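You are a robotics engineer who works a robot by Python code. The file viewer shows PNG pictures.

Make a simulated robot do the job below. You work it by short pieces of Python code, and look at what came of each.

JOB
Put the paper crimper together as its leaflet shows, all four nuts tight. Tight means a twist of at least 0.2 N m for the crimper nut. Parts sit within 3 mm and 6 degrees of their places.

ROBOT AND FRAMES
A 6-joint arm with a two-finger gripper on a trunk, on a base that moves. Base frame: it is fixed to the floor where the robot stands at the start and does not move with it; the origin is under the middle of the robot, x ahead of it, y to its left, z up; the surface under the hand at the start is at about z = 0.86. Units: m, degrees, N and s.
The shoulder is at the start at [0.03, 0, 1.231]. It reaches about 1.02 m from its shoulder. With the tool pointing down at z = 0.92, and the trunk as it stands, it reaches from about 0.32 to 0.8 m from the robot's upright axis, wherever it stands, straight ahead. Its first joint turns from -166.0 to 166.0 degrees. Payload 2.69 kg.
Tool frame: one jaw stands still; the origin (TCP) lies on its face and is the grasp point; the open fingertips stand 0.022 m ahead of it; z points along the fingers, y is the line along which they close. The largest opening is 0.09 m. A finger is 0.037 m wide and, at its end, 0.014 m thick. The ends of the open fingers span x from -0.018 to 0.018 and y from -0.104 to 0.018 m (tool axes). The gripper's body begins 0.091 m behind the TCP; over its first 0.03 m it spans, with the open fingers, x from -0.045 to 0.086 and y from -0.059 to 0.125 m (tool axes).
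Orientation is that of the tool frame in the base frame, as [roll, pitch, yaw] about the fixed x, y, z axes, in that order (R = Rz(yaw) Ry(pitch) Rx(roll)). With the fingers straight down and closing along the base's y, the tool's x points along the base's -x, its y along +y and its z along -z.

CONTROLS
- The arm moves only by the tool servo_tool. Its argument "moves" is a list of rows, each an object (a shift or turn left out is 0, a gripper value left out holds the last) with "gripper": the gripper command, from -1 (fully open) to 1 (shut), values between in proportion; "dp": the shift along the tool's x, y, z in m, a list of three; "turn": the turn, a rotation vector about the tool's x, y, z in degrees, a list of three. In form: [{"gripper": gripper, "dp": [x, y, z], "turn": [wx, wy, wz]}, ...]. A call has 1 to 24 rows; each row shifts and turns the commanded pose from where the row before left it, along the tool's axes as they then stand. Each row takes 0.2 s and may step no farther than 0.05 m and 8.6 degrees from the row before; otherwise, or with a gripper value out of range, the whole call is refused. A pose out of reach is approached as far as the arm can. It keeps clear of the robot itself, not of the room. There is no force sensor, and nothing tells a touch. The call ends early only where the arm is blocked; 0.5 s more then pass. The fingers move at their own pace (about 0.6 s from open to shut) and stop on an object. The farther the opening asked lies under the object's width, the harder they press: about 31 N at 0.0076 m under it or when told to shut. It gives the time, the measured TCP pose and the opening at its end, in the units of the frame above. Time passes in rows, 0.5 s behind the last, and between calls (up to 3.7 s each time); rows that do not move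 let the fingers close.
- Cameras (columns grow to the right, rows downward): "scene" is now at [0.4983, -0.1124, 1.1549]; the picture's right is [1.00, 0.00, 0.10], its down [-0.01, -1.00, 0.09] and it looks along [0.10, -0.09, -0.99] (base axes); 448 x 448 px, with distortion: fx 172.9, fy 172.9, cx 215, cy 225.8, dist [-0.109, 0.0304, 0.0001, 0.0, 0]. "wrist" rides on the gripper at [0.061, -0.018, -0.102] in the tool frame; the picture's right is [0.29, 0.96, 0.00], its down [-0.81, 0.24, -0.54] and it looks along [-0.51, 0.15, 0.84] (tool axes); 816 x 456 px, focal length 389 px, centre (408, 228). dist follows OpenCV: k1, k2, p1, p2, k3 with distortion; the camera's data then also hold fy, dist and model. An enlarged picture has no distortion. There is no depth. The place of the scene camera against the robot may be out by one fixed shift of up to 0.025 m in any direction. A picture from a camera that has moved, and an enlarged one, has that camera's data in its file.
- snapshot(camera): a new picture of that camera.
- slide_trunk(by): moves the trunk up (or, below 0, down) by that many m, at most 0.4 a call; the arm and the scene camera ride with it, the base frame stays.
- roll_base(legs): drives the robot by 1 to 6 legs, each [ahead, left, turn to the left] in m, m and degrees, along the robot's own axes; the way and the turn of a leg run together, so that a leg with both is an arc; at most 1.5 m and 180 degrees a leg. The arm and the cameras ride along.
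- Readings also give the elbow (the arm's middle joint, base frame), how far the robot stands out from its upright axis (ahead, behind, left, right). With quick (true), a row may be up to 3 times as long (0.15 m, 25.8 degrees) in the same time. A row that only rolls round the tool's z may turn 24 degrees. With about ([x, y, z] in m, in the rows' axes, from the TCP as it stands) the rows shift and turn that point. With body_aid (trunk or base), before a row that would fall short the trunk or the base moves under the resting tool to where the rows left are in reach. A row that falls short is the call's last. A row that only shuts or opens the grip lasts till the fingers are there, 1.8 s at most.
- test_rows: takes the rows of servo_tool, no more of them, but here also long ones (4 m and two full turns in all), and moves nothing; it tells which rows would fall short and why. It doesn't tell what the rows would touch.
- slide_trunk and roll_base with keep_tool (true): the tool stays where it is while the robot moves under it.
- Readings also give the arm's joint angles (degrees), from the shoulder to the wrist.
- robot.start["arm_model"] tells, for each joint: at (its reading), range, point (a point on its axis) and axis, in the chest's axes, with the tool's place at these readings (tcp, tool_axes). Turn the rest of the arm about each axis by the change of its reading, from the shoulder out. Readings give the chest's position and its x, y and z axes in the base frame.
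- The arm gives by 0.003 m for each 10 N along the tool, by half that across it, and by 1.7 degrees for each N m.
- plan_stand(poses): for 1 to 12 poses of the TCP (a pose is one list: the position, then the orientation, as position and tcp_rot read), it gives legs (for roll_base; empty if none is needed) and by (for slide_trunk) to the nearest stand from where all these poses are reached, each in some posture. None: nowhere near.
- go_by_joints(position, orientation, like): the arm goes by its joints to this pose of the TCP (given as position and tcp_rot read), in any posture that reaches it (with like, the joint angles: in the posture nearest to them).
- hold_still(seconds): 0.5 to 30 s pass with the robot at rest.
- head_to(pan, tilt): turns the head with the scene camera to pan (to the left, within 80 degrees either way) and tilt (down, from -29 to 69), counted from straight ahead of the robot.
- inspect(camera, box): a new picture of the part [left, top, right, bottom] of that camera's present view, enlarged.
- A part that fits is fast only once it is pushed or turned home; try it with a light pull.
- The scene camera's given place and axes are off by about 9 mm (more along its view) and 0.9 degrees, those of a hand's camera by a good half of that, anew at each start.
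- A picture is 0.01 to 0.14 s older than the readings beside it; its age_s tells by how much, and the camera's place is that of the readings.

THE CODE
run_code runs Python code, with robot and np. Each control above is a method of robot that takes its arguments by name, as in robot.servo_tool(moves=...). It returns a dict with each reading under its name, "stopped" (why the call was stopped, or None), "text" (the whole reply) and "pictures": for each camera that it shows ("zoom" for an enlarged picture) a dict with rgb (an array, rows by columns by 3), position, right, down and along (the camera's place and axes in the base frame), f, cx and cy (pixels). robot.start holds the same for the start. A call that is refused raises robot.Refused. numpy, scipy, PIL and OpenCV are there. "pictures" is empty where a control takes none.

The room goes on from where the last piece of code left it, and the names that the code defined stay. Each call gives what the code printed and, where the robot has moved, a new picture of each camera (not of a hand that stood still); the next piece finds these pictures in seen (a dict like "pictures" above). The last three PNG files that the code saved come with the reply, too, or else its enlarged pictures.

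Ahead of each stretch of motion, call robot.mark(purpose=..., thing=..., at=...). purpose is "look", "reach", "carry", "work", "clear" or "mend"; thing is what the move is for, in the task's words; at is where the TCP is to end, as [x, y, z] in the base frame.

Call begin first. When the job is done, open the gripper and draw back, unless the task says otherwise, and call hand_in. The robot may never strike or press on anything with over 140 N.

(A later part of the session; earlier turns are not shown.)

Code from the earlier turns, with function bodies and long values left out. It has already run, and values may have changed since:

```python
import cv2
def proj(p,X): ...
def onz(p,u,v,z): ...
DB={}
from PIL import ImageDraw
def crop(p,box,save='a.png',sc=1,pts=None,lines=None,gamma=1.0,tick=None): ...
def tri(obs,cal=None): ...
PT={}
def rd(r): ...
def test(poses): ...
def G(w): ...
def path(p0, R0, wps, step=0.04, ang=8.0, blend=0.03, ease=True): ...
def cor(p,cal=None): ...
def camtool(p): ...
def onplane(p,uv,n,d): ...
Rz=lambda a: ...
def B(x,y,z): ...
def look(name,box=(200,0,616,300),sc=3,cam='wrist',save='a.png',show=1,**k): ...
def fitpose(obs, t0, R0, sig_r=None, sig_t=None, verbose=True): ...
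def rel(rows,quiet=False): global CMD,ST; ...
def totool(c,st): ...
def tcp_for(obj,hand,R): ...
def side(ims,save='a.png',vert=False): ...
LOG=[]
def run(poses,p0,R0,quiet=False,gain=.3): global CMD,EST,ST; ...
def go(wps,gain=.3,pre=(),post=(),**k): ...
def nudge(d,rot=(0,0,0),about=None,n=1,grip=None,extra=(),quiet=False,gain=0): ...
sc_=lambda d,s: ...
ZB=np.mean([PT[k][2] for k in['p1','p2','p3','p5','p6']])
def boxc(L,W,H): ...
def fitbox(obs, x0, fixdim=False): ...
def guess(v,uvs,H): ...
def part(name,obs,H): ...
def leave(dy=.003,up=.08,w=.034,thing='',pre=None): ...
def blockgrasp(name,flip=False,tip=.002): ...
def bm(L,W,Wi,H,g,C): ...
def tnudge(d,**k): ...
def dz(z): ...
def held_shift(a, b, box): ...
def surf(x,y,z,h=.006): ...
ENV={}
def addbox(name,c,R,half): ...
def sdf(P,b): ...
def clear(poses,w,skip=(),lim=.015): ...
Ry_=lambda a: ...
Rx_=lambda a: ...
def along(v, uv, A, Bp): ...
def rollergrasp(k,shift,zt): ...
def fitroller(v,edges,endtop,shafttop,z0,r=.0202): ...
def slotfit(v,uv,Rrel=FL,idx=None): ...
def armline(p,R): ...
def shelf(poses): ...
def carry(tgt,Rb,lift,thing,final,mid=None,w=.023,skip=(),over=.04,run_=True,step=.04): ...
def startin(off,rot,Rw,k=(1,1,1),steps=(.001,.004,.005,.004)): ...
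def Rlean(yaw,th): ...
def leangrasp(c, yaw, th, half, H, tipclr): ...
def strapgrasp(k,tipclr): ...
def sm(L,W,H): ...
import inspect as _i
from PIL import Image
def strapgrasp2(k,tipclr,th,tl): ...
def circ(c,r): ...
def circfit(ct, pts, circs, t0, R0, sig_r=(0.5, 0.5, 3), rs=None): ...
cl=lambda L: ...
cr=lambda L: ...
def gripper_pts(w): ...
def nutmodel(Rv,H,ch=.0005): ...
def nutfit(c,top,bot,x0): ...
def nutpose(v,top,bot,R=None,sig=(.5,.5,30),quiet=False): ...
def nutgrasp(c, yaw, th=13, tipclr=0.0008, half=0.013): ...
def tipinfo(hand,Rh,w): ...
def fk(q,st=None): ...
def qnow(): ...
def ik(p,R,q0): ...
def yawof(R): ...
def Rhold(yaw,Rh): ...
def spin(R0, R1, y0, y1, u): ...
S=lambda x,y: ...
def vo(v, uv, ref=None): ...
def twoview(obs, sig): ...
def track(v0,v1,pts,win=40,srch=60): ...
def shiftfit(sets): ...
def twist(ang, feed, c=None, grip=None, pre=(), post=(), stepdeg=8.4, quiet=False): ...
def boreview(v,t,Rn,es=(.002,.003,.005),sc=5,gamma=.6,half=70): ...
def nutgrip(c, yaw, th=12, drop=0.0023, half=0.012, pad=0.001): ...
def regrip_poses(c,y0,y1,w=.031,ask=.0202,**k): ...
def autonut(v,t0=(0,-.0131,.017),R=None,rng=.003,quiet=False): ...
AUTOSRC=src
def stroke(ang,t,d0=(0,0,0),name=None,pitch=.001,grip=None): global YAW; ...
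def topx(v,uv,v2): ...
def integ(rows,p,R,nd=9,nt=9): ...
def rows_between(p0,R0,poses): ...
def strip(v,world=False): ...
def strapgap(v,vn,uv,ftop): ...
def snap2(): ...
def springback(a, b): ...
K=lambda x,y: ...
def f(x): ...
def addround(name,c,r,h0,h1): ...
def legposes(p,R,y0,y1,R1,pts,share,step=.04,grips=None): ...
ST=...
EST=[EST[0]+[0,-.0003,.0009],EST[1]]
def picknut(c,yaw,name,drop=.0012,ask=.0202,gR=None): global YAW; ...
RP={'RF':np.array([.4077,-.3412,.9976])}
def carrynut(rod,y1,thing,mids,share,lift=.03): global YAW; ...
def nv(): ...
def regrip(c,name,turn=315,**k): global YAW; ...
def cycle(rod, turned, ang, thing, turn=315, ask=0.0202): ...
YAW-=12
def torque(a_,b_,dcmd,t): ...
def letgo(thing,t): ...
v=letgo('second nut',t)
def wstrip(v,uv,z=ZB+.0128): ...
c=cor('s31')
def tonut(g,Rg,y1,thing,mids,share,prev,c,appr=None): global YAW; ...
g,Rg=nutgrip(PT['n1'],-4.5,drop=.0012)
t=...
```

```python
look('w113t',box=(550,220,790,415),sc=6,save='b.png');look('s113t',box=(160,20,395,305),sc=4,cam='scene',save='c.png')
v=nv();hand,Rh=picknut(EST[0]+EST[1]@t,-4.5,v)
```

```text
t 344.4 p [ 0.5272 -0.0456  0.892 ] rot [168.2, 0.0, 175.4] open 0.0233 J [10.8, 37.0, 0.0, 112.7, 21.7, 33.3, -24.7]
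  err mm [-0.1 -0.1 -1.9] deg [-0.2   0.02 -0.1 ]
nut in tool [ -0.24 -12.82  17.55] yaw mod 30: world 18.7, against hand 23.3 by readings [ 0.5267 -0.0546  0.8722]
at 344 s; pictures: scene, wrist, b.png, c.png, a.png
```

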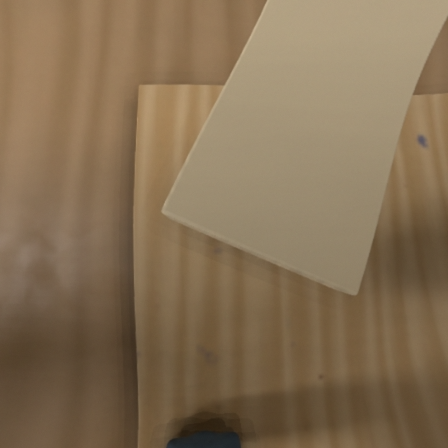

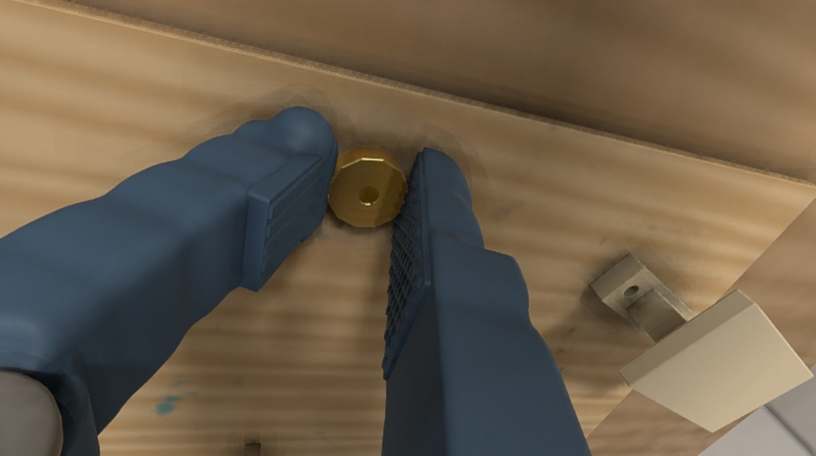

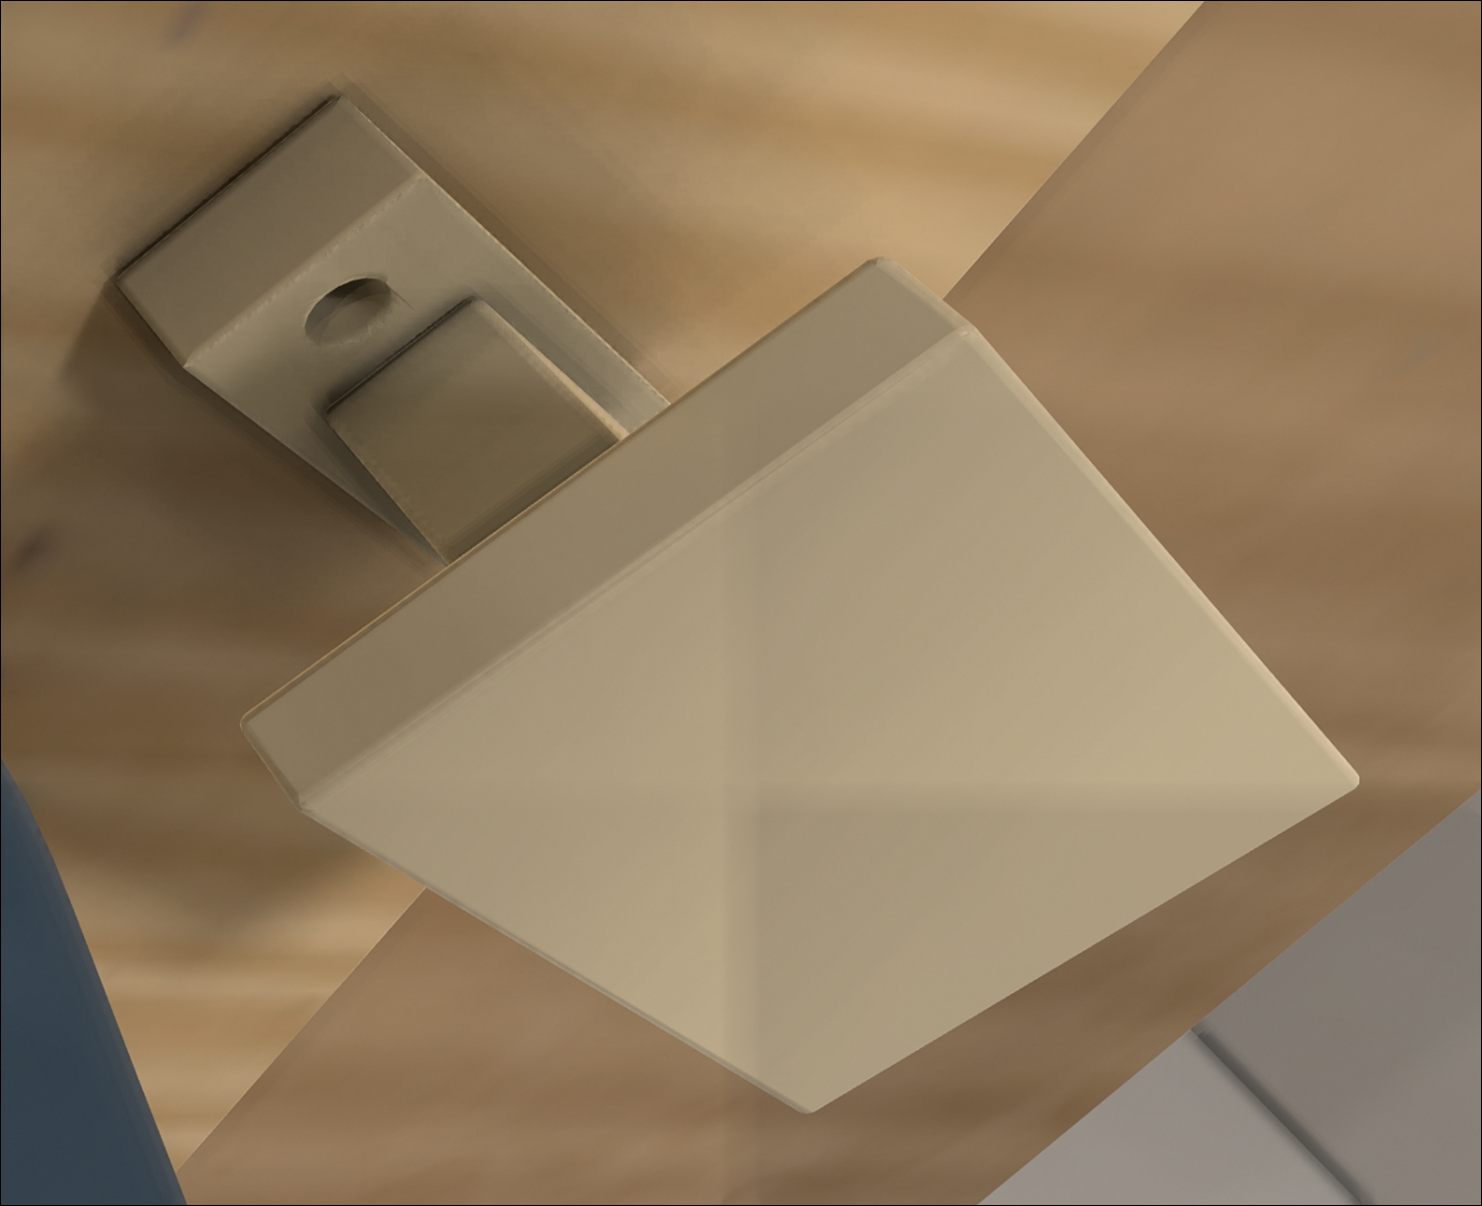

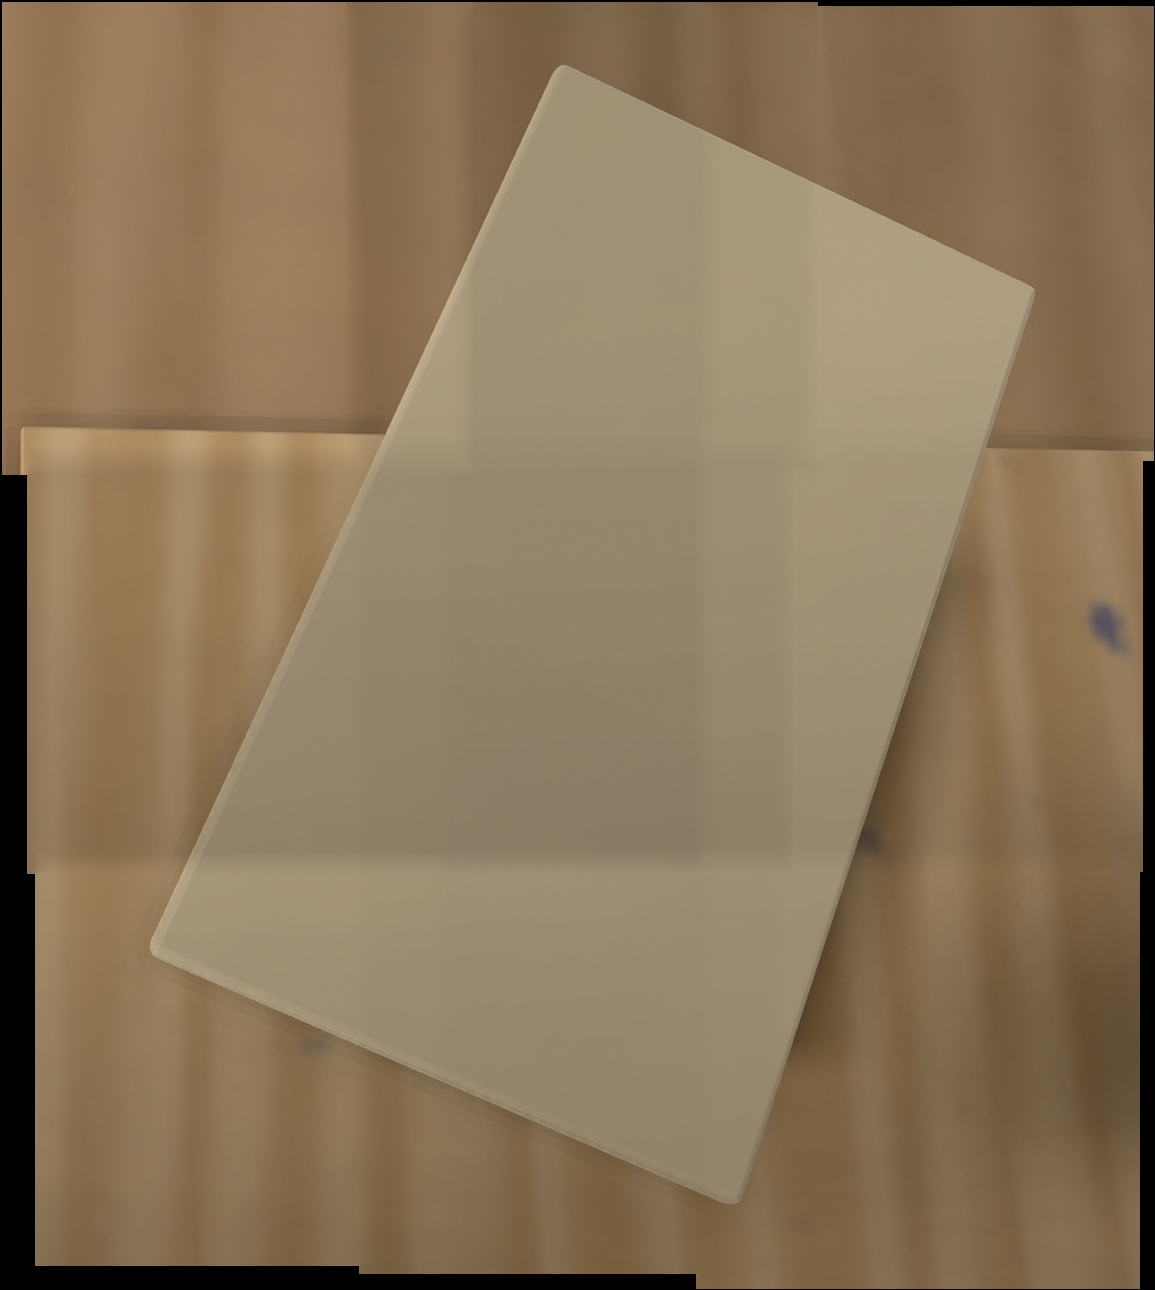

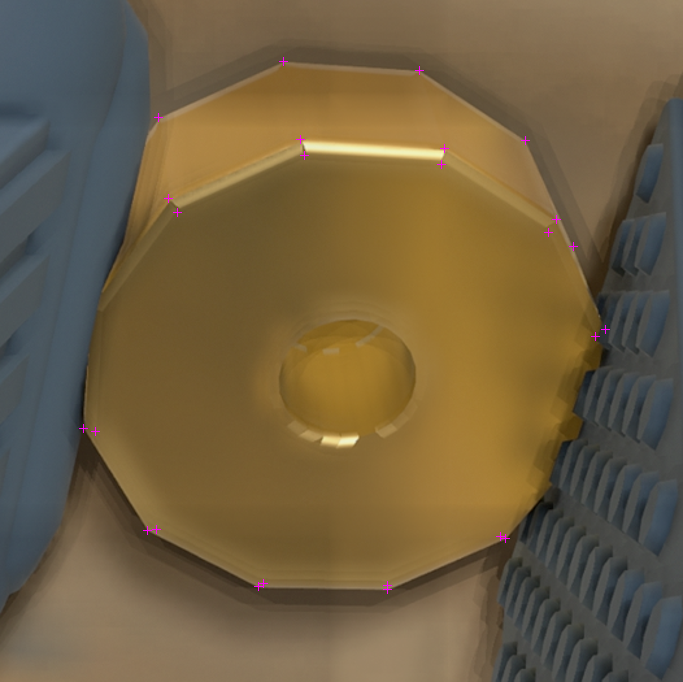

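```python
for k_ in[k_ for k_ in ENV if k_.startswith('n1')]: ENV.pop(k_)
RP['LN']=np.array([.3528,-.1795,.9976]);RP['LF']=np.array([.4112,-.181,.9976])
if carrynut('LN',152,'third nut',[(.50,-.075,1.0),(.43,-.135,1.055)],[.3,.68]):
    v=nv();look(v,box=(270,20,480,280),sc=5,save='a.png');t,Rh=autonut(v,hand);print(v)
    look('s'+v[1:],box=(120,330,290,448),sc=6,cam='scene',save='b.png')
```

```text
shelf 156@8 22 every row is in reach
t 349.2 p [ 0.3499 -0.1876  1.0488] rot [167.9, 0.1, -28.0] open 0.0233 J [22.8, 6.4, 0.0, 130.6, -17.0, 45.3, -162.6]
  err mm [ 1.1 -0.1 -1.6] deg [-0.04  0.14  0.  ]
nut in tool [ -0.31 -12.84  17.76] yaw mod 30: world 25.2, against hand 23.2 by readings [ 0.3537 -0.1796  1.0287]
w115
at 349 s; pictures: scene, wrist, a.png, b.png
```

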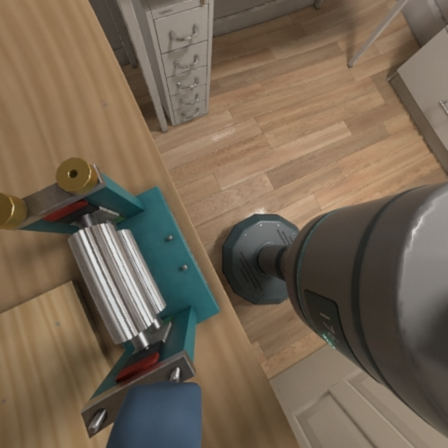

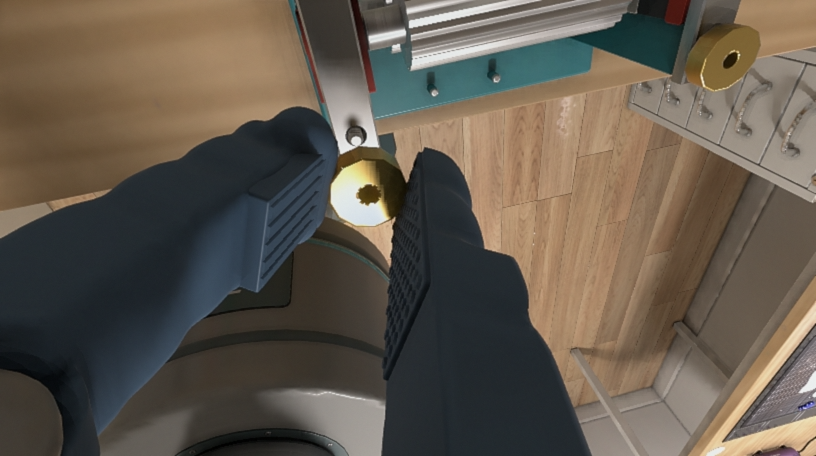

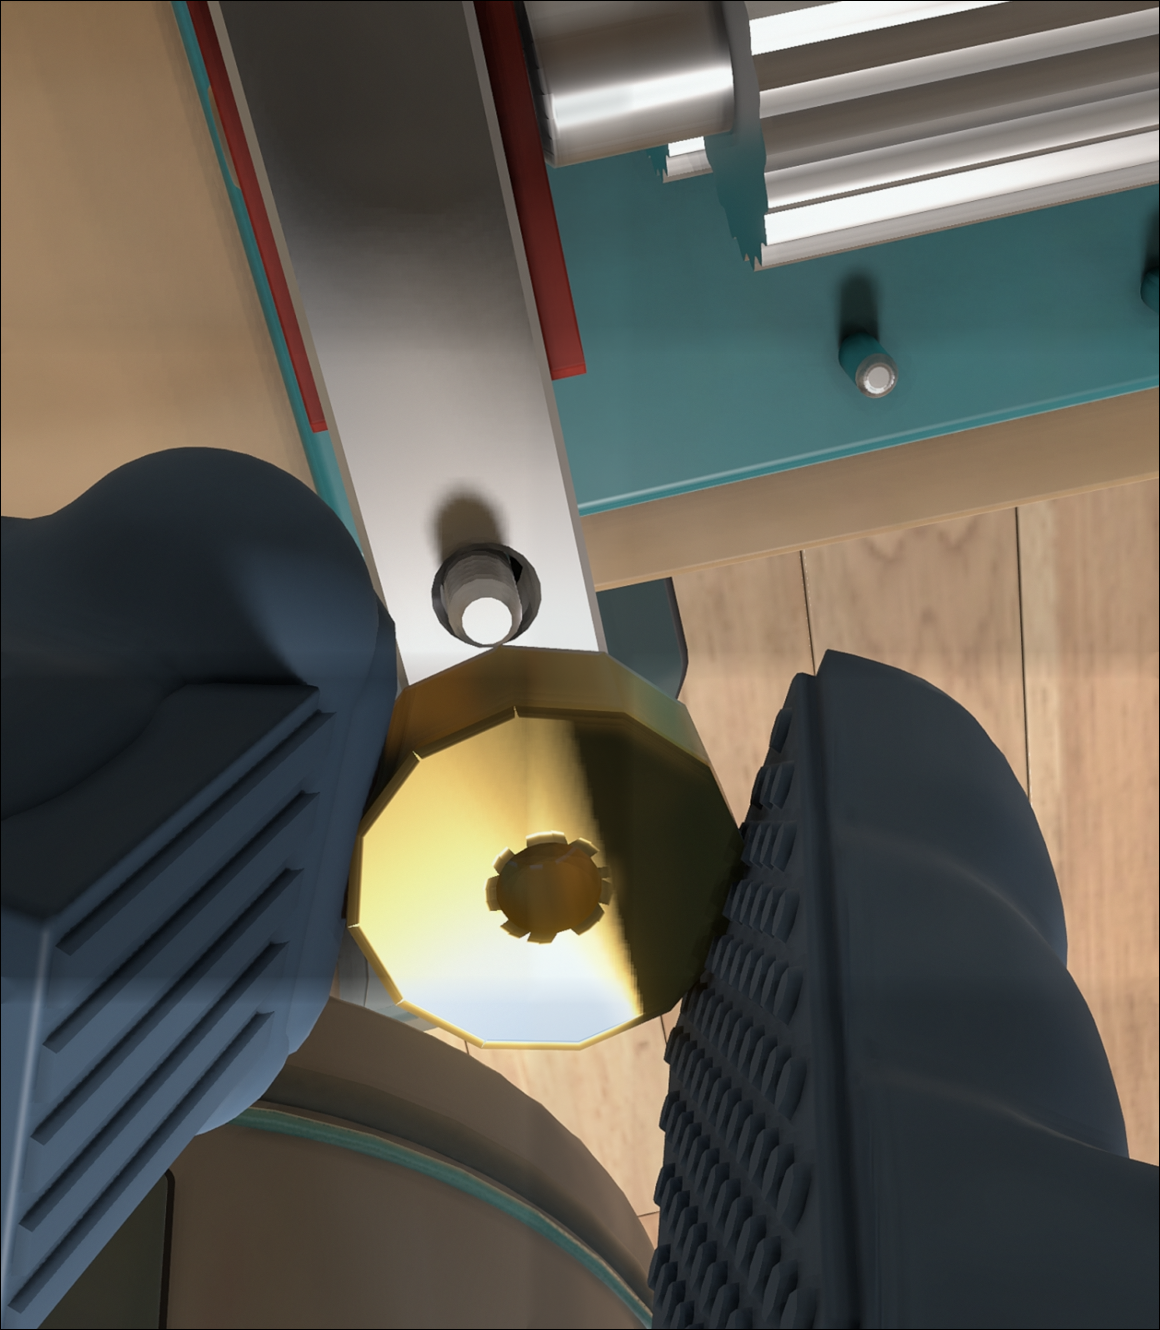

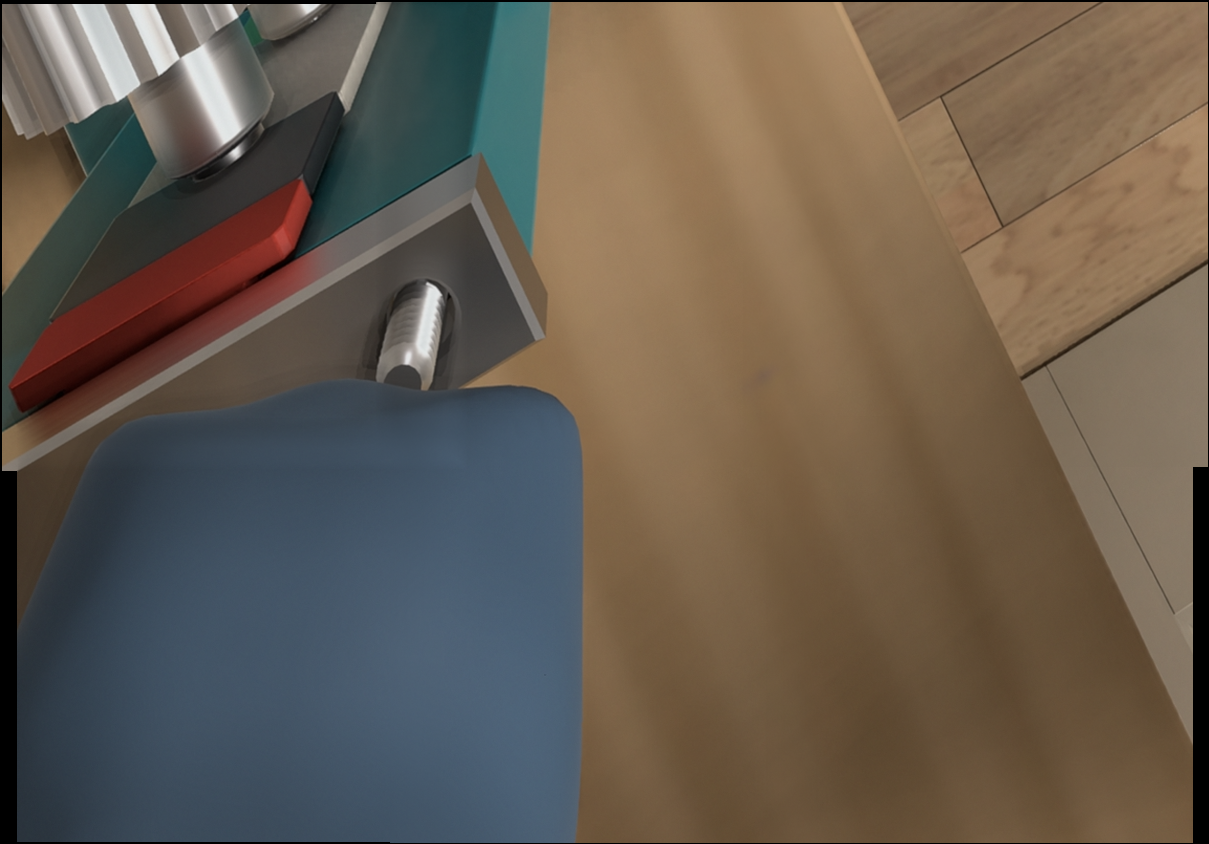

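```python
pr,Rr=rd(ST);hand=np.array([-.0003,-.01283,.0177])
T=tri([('s115',(401,386)),('w115',(487,621))]);d=T-(pr+Rr@hand);print('tip',T,'from nut',d*1e3)
p,R=EST;p1=p+[d[0],d[1],d[2]-.002];c=p1+R@hand
ps=[(p1,R)]+[(c+Rz(-15*i)@(p1-c),Rz(-15*i)@R) for i in range(1,22)]
print(test(ps));print(clear(ps,.0235,skip=('bench','board'),lim=.01))
pe,Re=ps[-1];print(test([(p1,R)]+[(c+Rz(-63*i)@(p1-c),Rz(-63*i)@R) for i in range(1,6)]+[(pe+[0,0,.02],Re@Rz(-22.5*i)) for i in range(15)]))
```

```text
tip [ 0.3535 -0.1795  0.9975] from nut [ -0.2027   0.1558 -31.286 ]
every row is in reach
strapL-fixed 5.6@19; strapL-moving 7.1@1; rodLN-fixed 7.2@14; rodLN-moving 8.1@2
every row is in reach
at 349 s; pictures: scene, wrist
```

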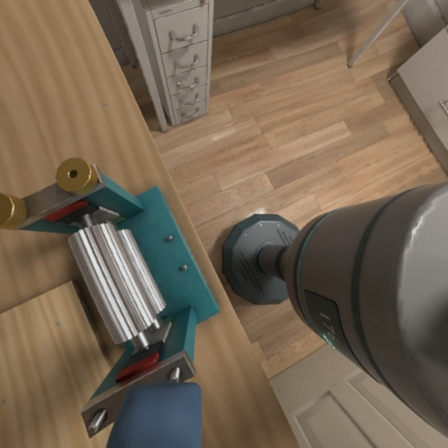

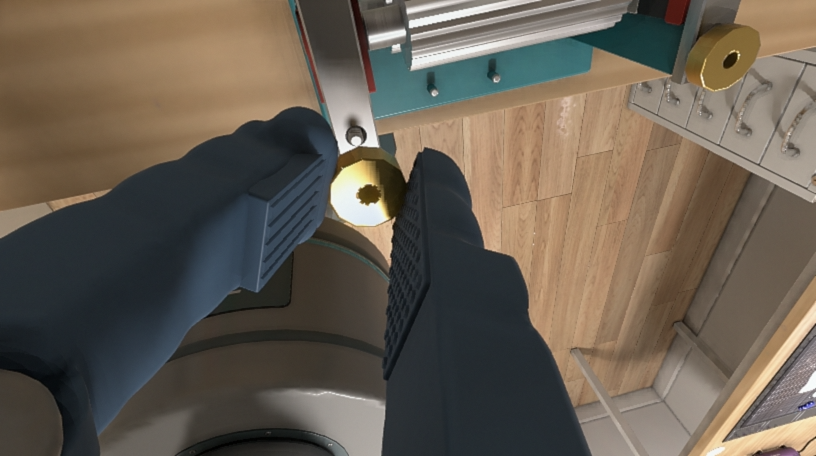

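```python
nudge([-.0002,.0001,-.017],extra=[dz(-.011),dz(-.0035),dz(-.002)])
v0=nv();look(v0,box=(270,90,480,280),sc=5,save=None);t,Rn=autonut(v0,hand)
a1,a2=boreview(v0,hand,Rn,es=(.001,.002,.003),sc=4);side([DB[v0]['nutim'],a2],'b.png')
print(EST[0]+EST[1]@hand)
if LOG[-1][0][2]<.0025:
    robot.mark(purpose='work',thing='third nut',at=nutgrip(EST[0]+EST[1]@hand,YAW-315)[0].tolist())
    v=nv();t,Rn=stroke(-315,hand,(0,0,0),v)
    side([strip(x) for x in(v0,v)],'c.png',vert=True)
```

```text
t 350.1 p [ 0.348  -0.1871  1.0199] rot [168.1, -0.3, -27.9] open 0.0233 J [22.8, 9.6, 0.0, 132.4, -18.6, 40.3, -160.3]
  err mm [-1.   0.3  3.5] deg [-0.04 -0.35  0.1 ]
nut in tool [ -0.42 -12.69  17.8 ] yaw mod 30: world 25.6, against hand 23.5 by readings [ 0.3518 -0.1792  0.9999]
[ 0.3528 -0.1794  0.9965]
at 350 s; pictures: scene, wrist, b.png
```

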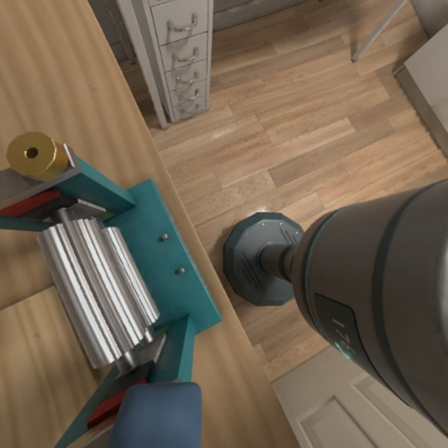

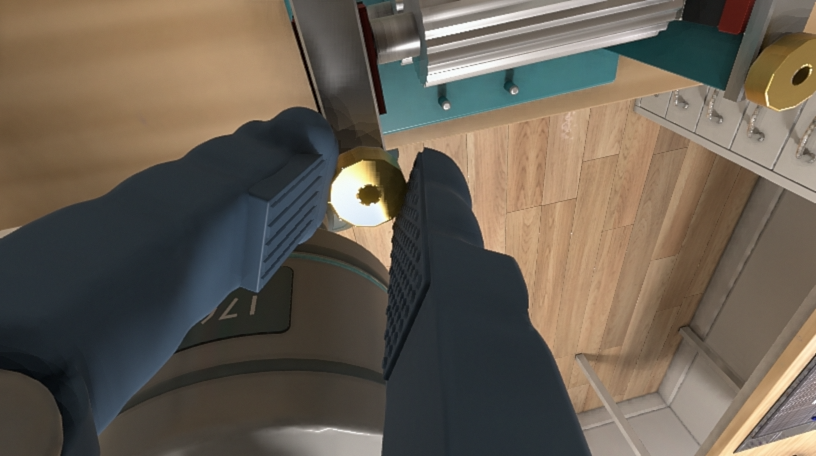

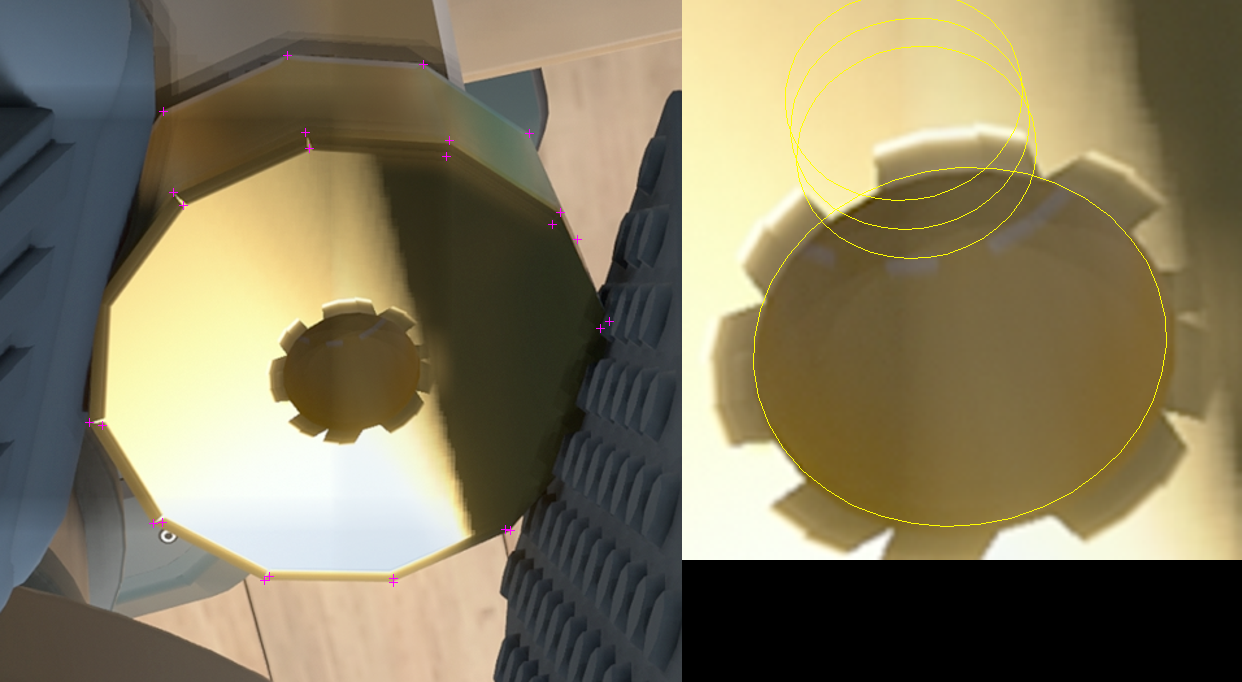

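```python
look('w116f',box=(270,0,560,240),sc=5,save='a.png')
look('s116',box=(60,150,240,448),sc=4,cam='scene',save='b.png')
```

```text
at 350 s; pictures: a.png, b.png
```

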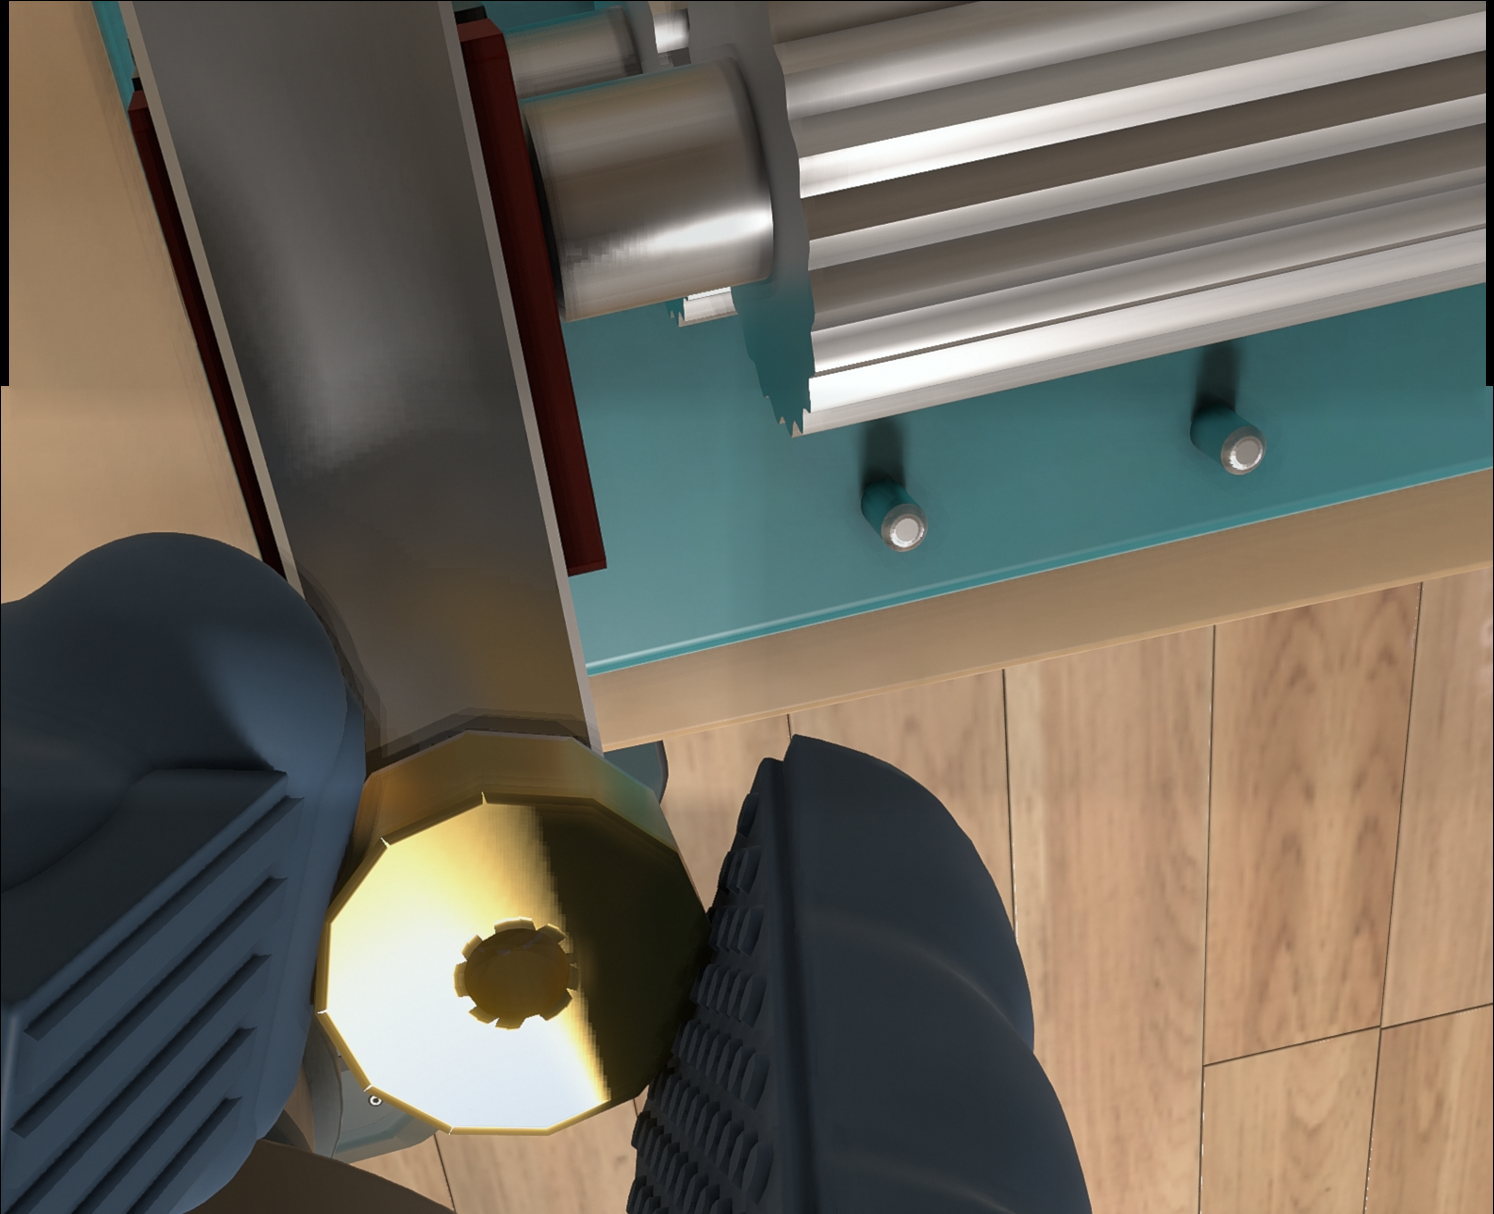

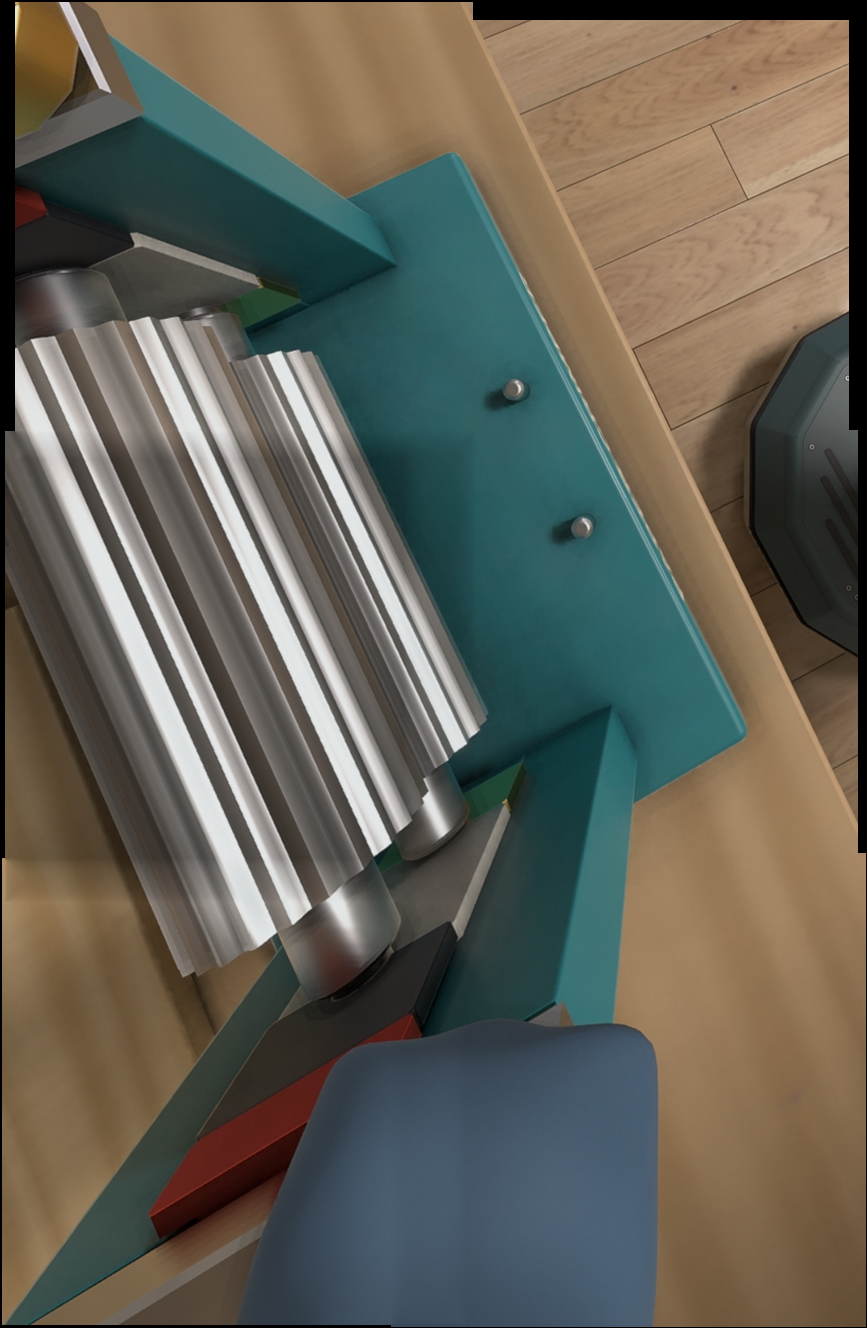

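```python
src=_i.getsource(twoview).replace("def twoview(obs,sig):","def twoview(obs,sig,fix='76'):").replace("not v.endswith('76')","fix not in v");exec(src)
obs={'pad':[('w115',(585,373)),('w116f',(606,568))],'peg':[('w115',(878,377)),('w116f',(904,531)),('s116',(582,527))],'sh':[('w115',(552,166)),('w116f',(566,322))],'r2':[('w115',(757,269)),('w116f',(795,436))],'r1':[('w115',(665,182)),('w116f',(681,326))],
'blk':[('s115',(337,93)),('s116',(452,921))],'str':[('s115',(481,153)),('s116',(563,1003))],'pad2':[('s115',(302,180)),('s116',(412,1014))],'pad3':[('s115',(10,386)),('s116',(151,1216))]}
sig={'pad':(.981,.001),'peg':(.887,.001),'sh':(.949,.002),'r2':(.947,.002),'r1':(.908,.002),'blk':(.951,.002),'str':(.9822,.001),'pad2':(.972,.002),'pad3':(.981,.001)}
pv,Rv,X=twoview(obs,sig,'115');print('nut vs tip',(pv+Rv@hand-T)*1e3,'by readings',(rd(ST)[0]+rd(ST)[1]@hand-T)*1e3)
for v,tt,E1,E2,tip in(('w115',hand,((213,0),(409,686)),((473,0),(607,652)),(487,621)),('w116f',hand,((124,0),(285,580)),((453,0),(603,750)),None)):
    ct=camtool(DB[v]);up=rd(DB[v]['st'])[1].T@[0,0,1]
    w_=lambda d:[np.array([onplane(ct,u_,up,d) for u_ in E]) for E in(E1,E2)]
    d0=up@tt-.01
    for it in range(5):
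        A,Bq=w_(d0);u=(A[1]-A[0])+(Bq[1]-Bq[0]);u/=np.linalg.norm(u);n=np.cross(up,u);W=abs((Bq-A).mean(0)@n);hc=up@ct['position'];d0=hc-(hc-d0)*.018/W
    mid=(A.mean(0)+Bq.mean(0))/2;print(v,'head over strap',(up@tt-d0-.0008)*1e3,'nut across',(tt-mid)@n*1e3,'' if tip is None else (onplane(ct,tip,up,d0+.0088)-mid)@n*1e3,rd(DB[v]['st'])[1]@n)
```

```text
shift [ 0.79  0.75 -1.44] [-0.18 -0.16  0.02] max res 2.3
   pad [ 0.3653 -0.1923  0.9805]
   peg [ 0.3259 -0.2363  0.887 ]
   sh [ 0.3747 -0.1956  0.9503]
   r2 [ 0.3605 -0.2132  0.9477]
   r1 [ 0.3612 -0.2106  0.9082]
   blk [ 0.3671 -0.1921  0.9513]
   str [ 0.3417 -0.1885  0.9825]
   pad2 [ 0.3663 -0.1926  0.972 ]
   pad3 [ 0.3997 -0.1935  0.9808]
nut vs tip [-0.7092  1.0326  0.9602] by readings [-1.5553  0.3473  2.4151]
w115 head over strap 43.77527544305396 nut across -0.6019158460946611 -0.741924205517447 [-0.0347 -0.9994 -0.    ]
w116f head over strap 9.202532238514744 nut across -0.4093394871262482  [-0.0395 -0.9992 -0.    ]
at 350 s; pictures: none, as the robot has not moved
```

```python
robot.mark(purpose='mend',thing='third nut',at=(EST[0]+[.001,0,0]).tolist())
nudge([.001,-.0001,.0008],extra=[dz(-.0008)])
v0=nv();look(v0,box=(270,90,480,280),sc=5,save=None);t,Rn=autonut(v0,hand)
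a1,a2=boreview(v0,hand,Rn,es=(.001,.002,.003),sc=4);side([DB[v0]['nutim'],a2],'b.png')
```

```text
t 350.7 p [ 0.35   -0.1873  1.0168] rot [167.9, 0.1, -28.0] open 0.0233 J [22.7, 10.2, 0.0, 132.3, -18.8, 40.2, -160.0]
  err mm [0.  0.2 0.4] deg [-0.03  0.09  0.  ]
nut in tool [ -0.36 -12.83  17.67] yaw mod 30: world 25.3, against hand 23.3 by readings [ 0.3538 -0.1793  0.9968]
at 351 s; pictures: scene, wrist, b.png
```

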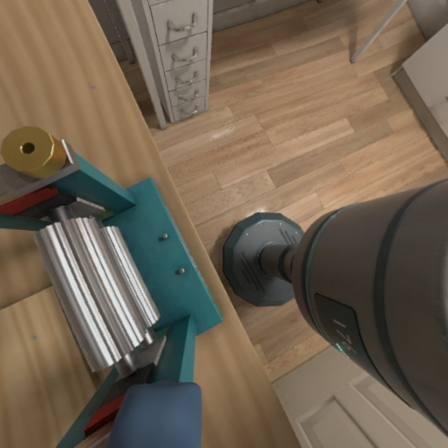

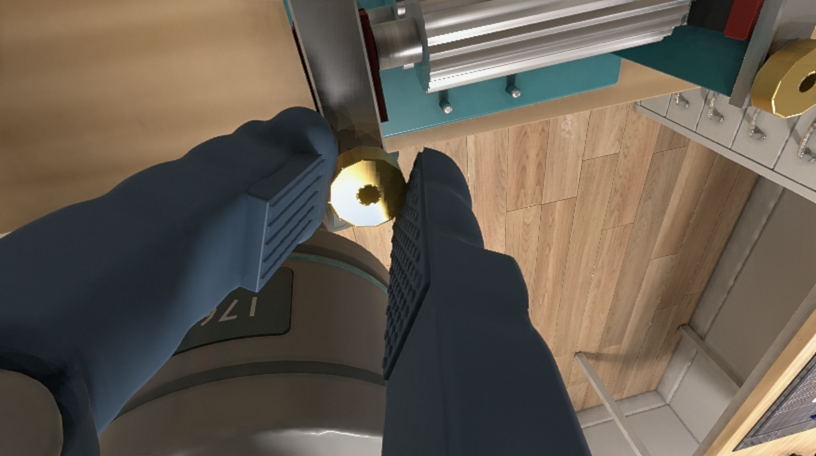

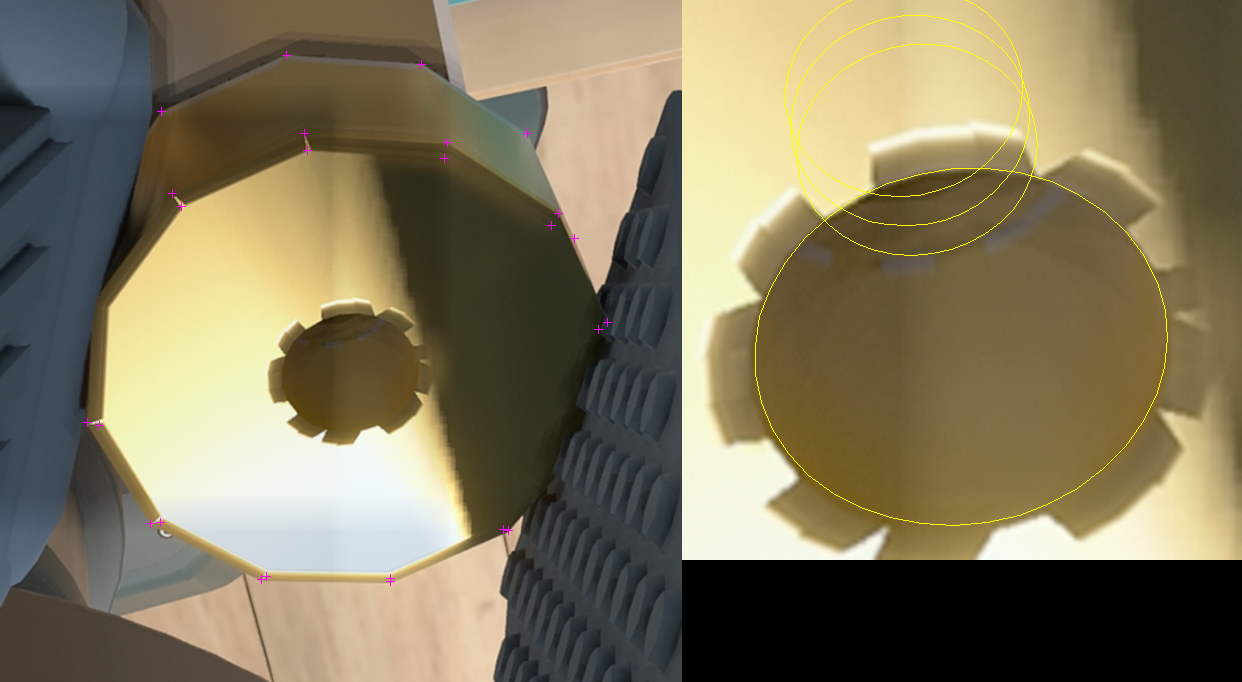

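```python
robot.mark(purpose='work',thing='third nut',at=nutgrip(EST[0]+EST[1]@hand,YAW-315)[0].tolist())
v=nv();t,Rn=stroke(-315,hand,(0,0,-.0005),v);STR=[v0,v]
a1,a2=boreview(v,t,Rn,es=(.001,.002,.003),sc=4);side([DB[v]['nutim'],a2],'c.png')
c=EST[0]+EST[1]@t;RP['LN'][:2]=(c[:2]+[.3538,-.1795])/2;print(RP['LN'])
if np.abs(t-hand).max()<.0015 and ST['opening']<.0242 and LOG[-1][0][2]<.0022:
    ok=cycle('LN',315,315,'third nut')
side([strip(x) for x in STR],'b.png',vert=True)
```

```text
t 359.2 p [ 0.3564 -0.1879  1.0145] rot [168.1, 0.0, 17.0] open 0.0233 J [24.4, 7.0, 0.0, 137.0, -18.3, 29.3, 154.0]
  err mm [-0.3  0.  -0.6] deg [ 0.13  0.01 -0.  ]
nut in tool [ -0.72 -12.82  17.37] yaw mod 30: world 10.0, against hand 23.0 by readings [ 0.3531 -0.1795  0.9949]
by command [ 0.3534 -0.1796  0.9954]
[ 0.3536 -0.1796  0.9976]
t 365.0 p [ 0.3486 -0.1873  1.015 ] rot [167.7, 0.2, -28.0] open 0.0235 J [22.7, 10.3, 0.0, 132.6, -19.2, 39.8, -159.5]
  err mm [-0.7  0.4 -1. ] deg [-0.17  0.32  0.  ]
nut in tool [  0.54 -12.85  17.53] yaw mod 30: world 10.6, against hand 8.5 by readings [ 0.3532 -0.1797  0.9951]
  off mm [-0.3  0.6 -0.5]
t 373.6 p [ 0.3558 -0.1893  1.0153] rot [168.2, -0.1, 16.8] open 0.0228 J [24.6, 7.0, 0.0, 137.1, -18.3, 29.1, 154.1]
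  err mm [-0.2 -0.5  0.2] deg [ 0.22 -0.04 -0.2 ]
nut in tool [  0.39 -12.83  17.33] yaw mod 30: world 25.4, against hand 8.6 by readings [ 0.3536 -0.1806  0.9957]
by command [ 0.3538 -0.1801  0.9955]
at 374 s; pictures: scene, wrist, c.png, a.png, b.png
```

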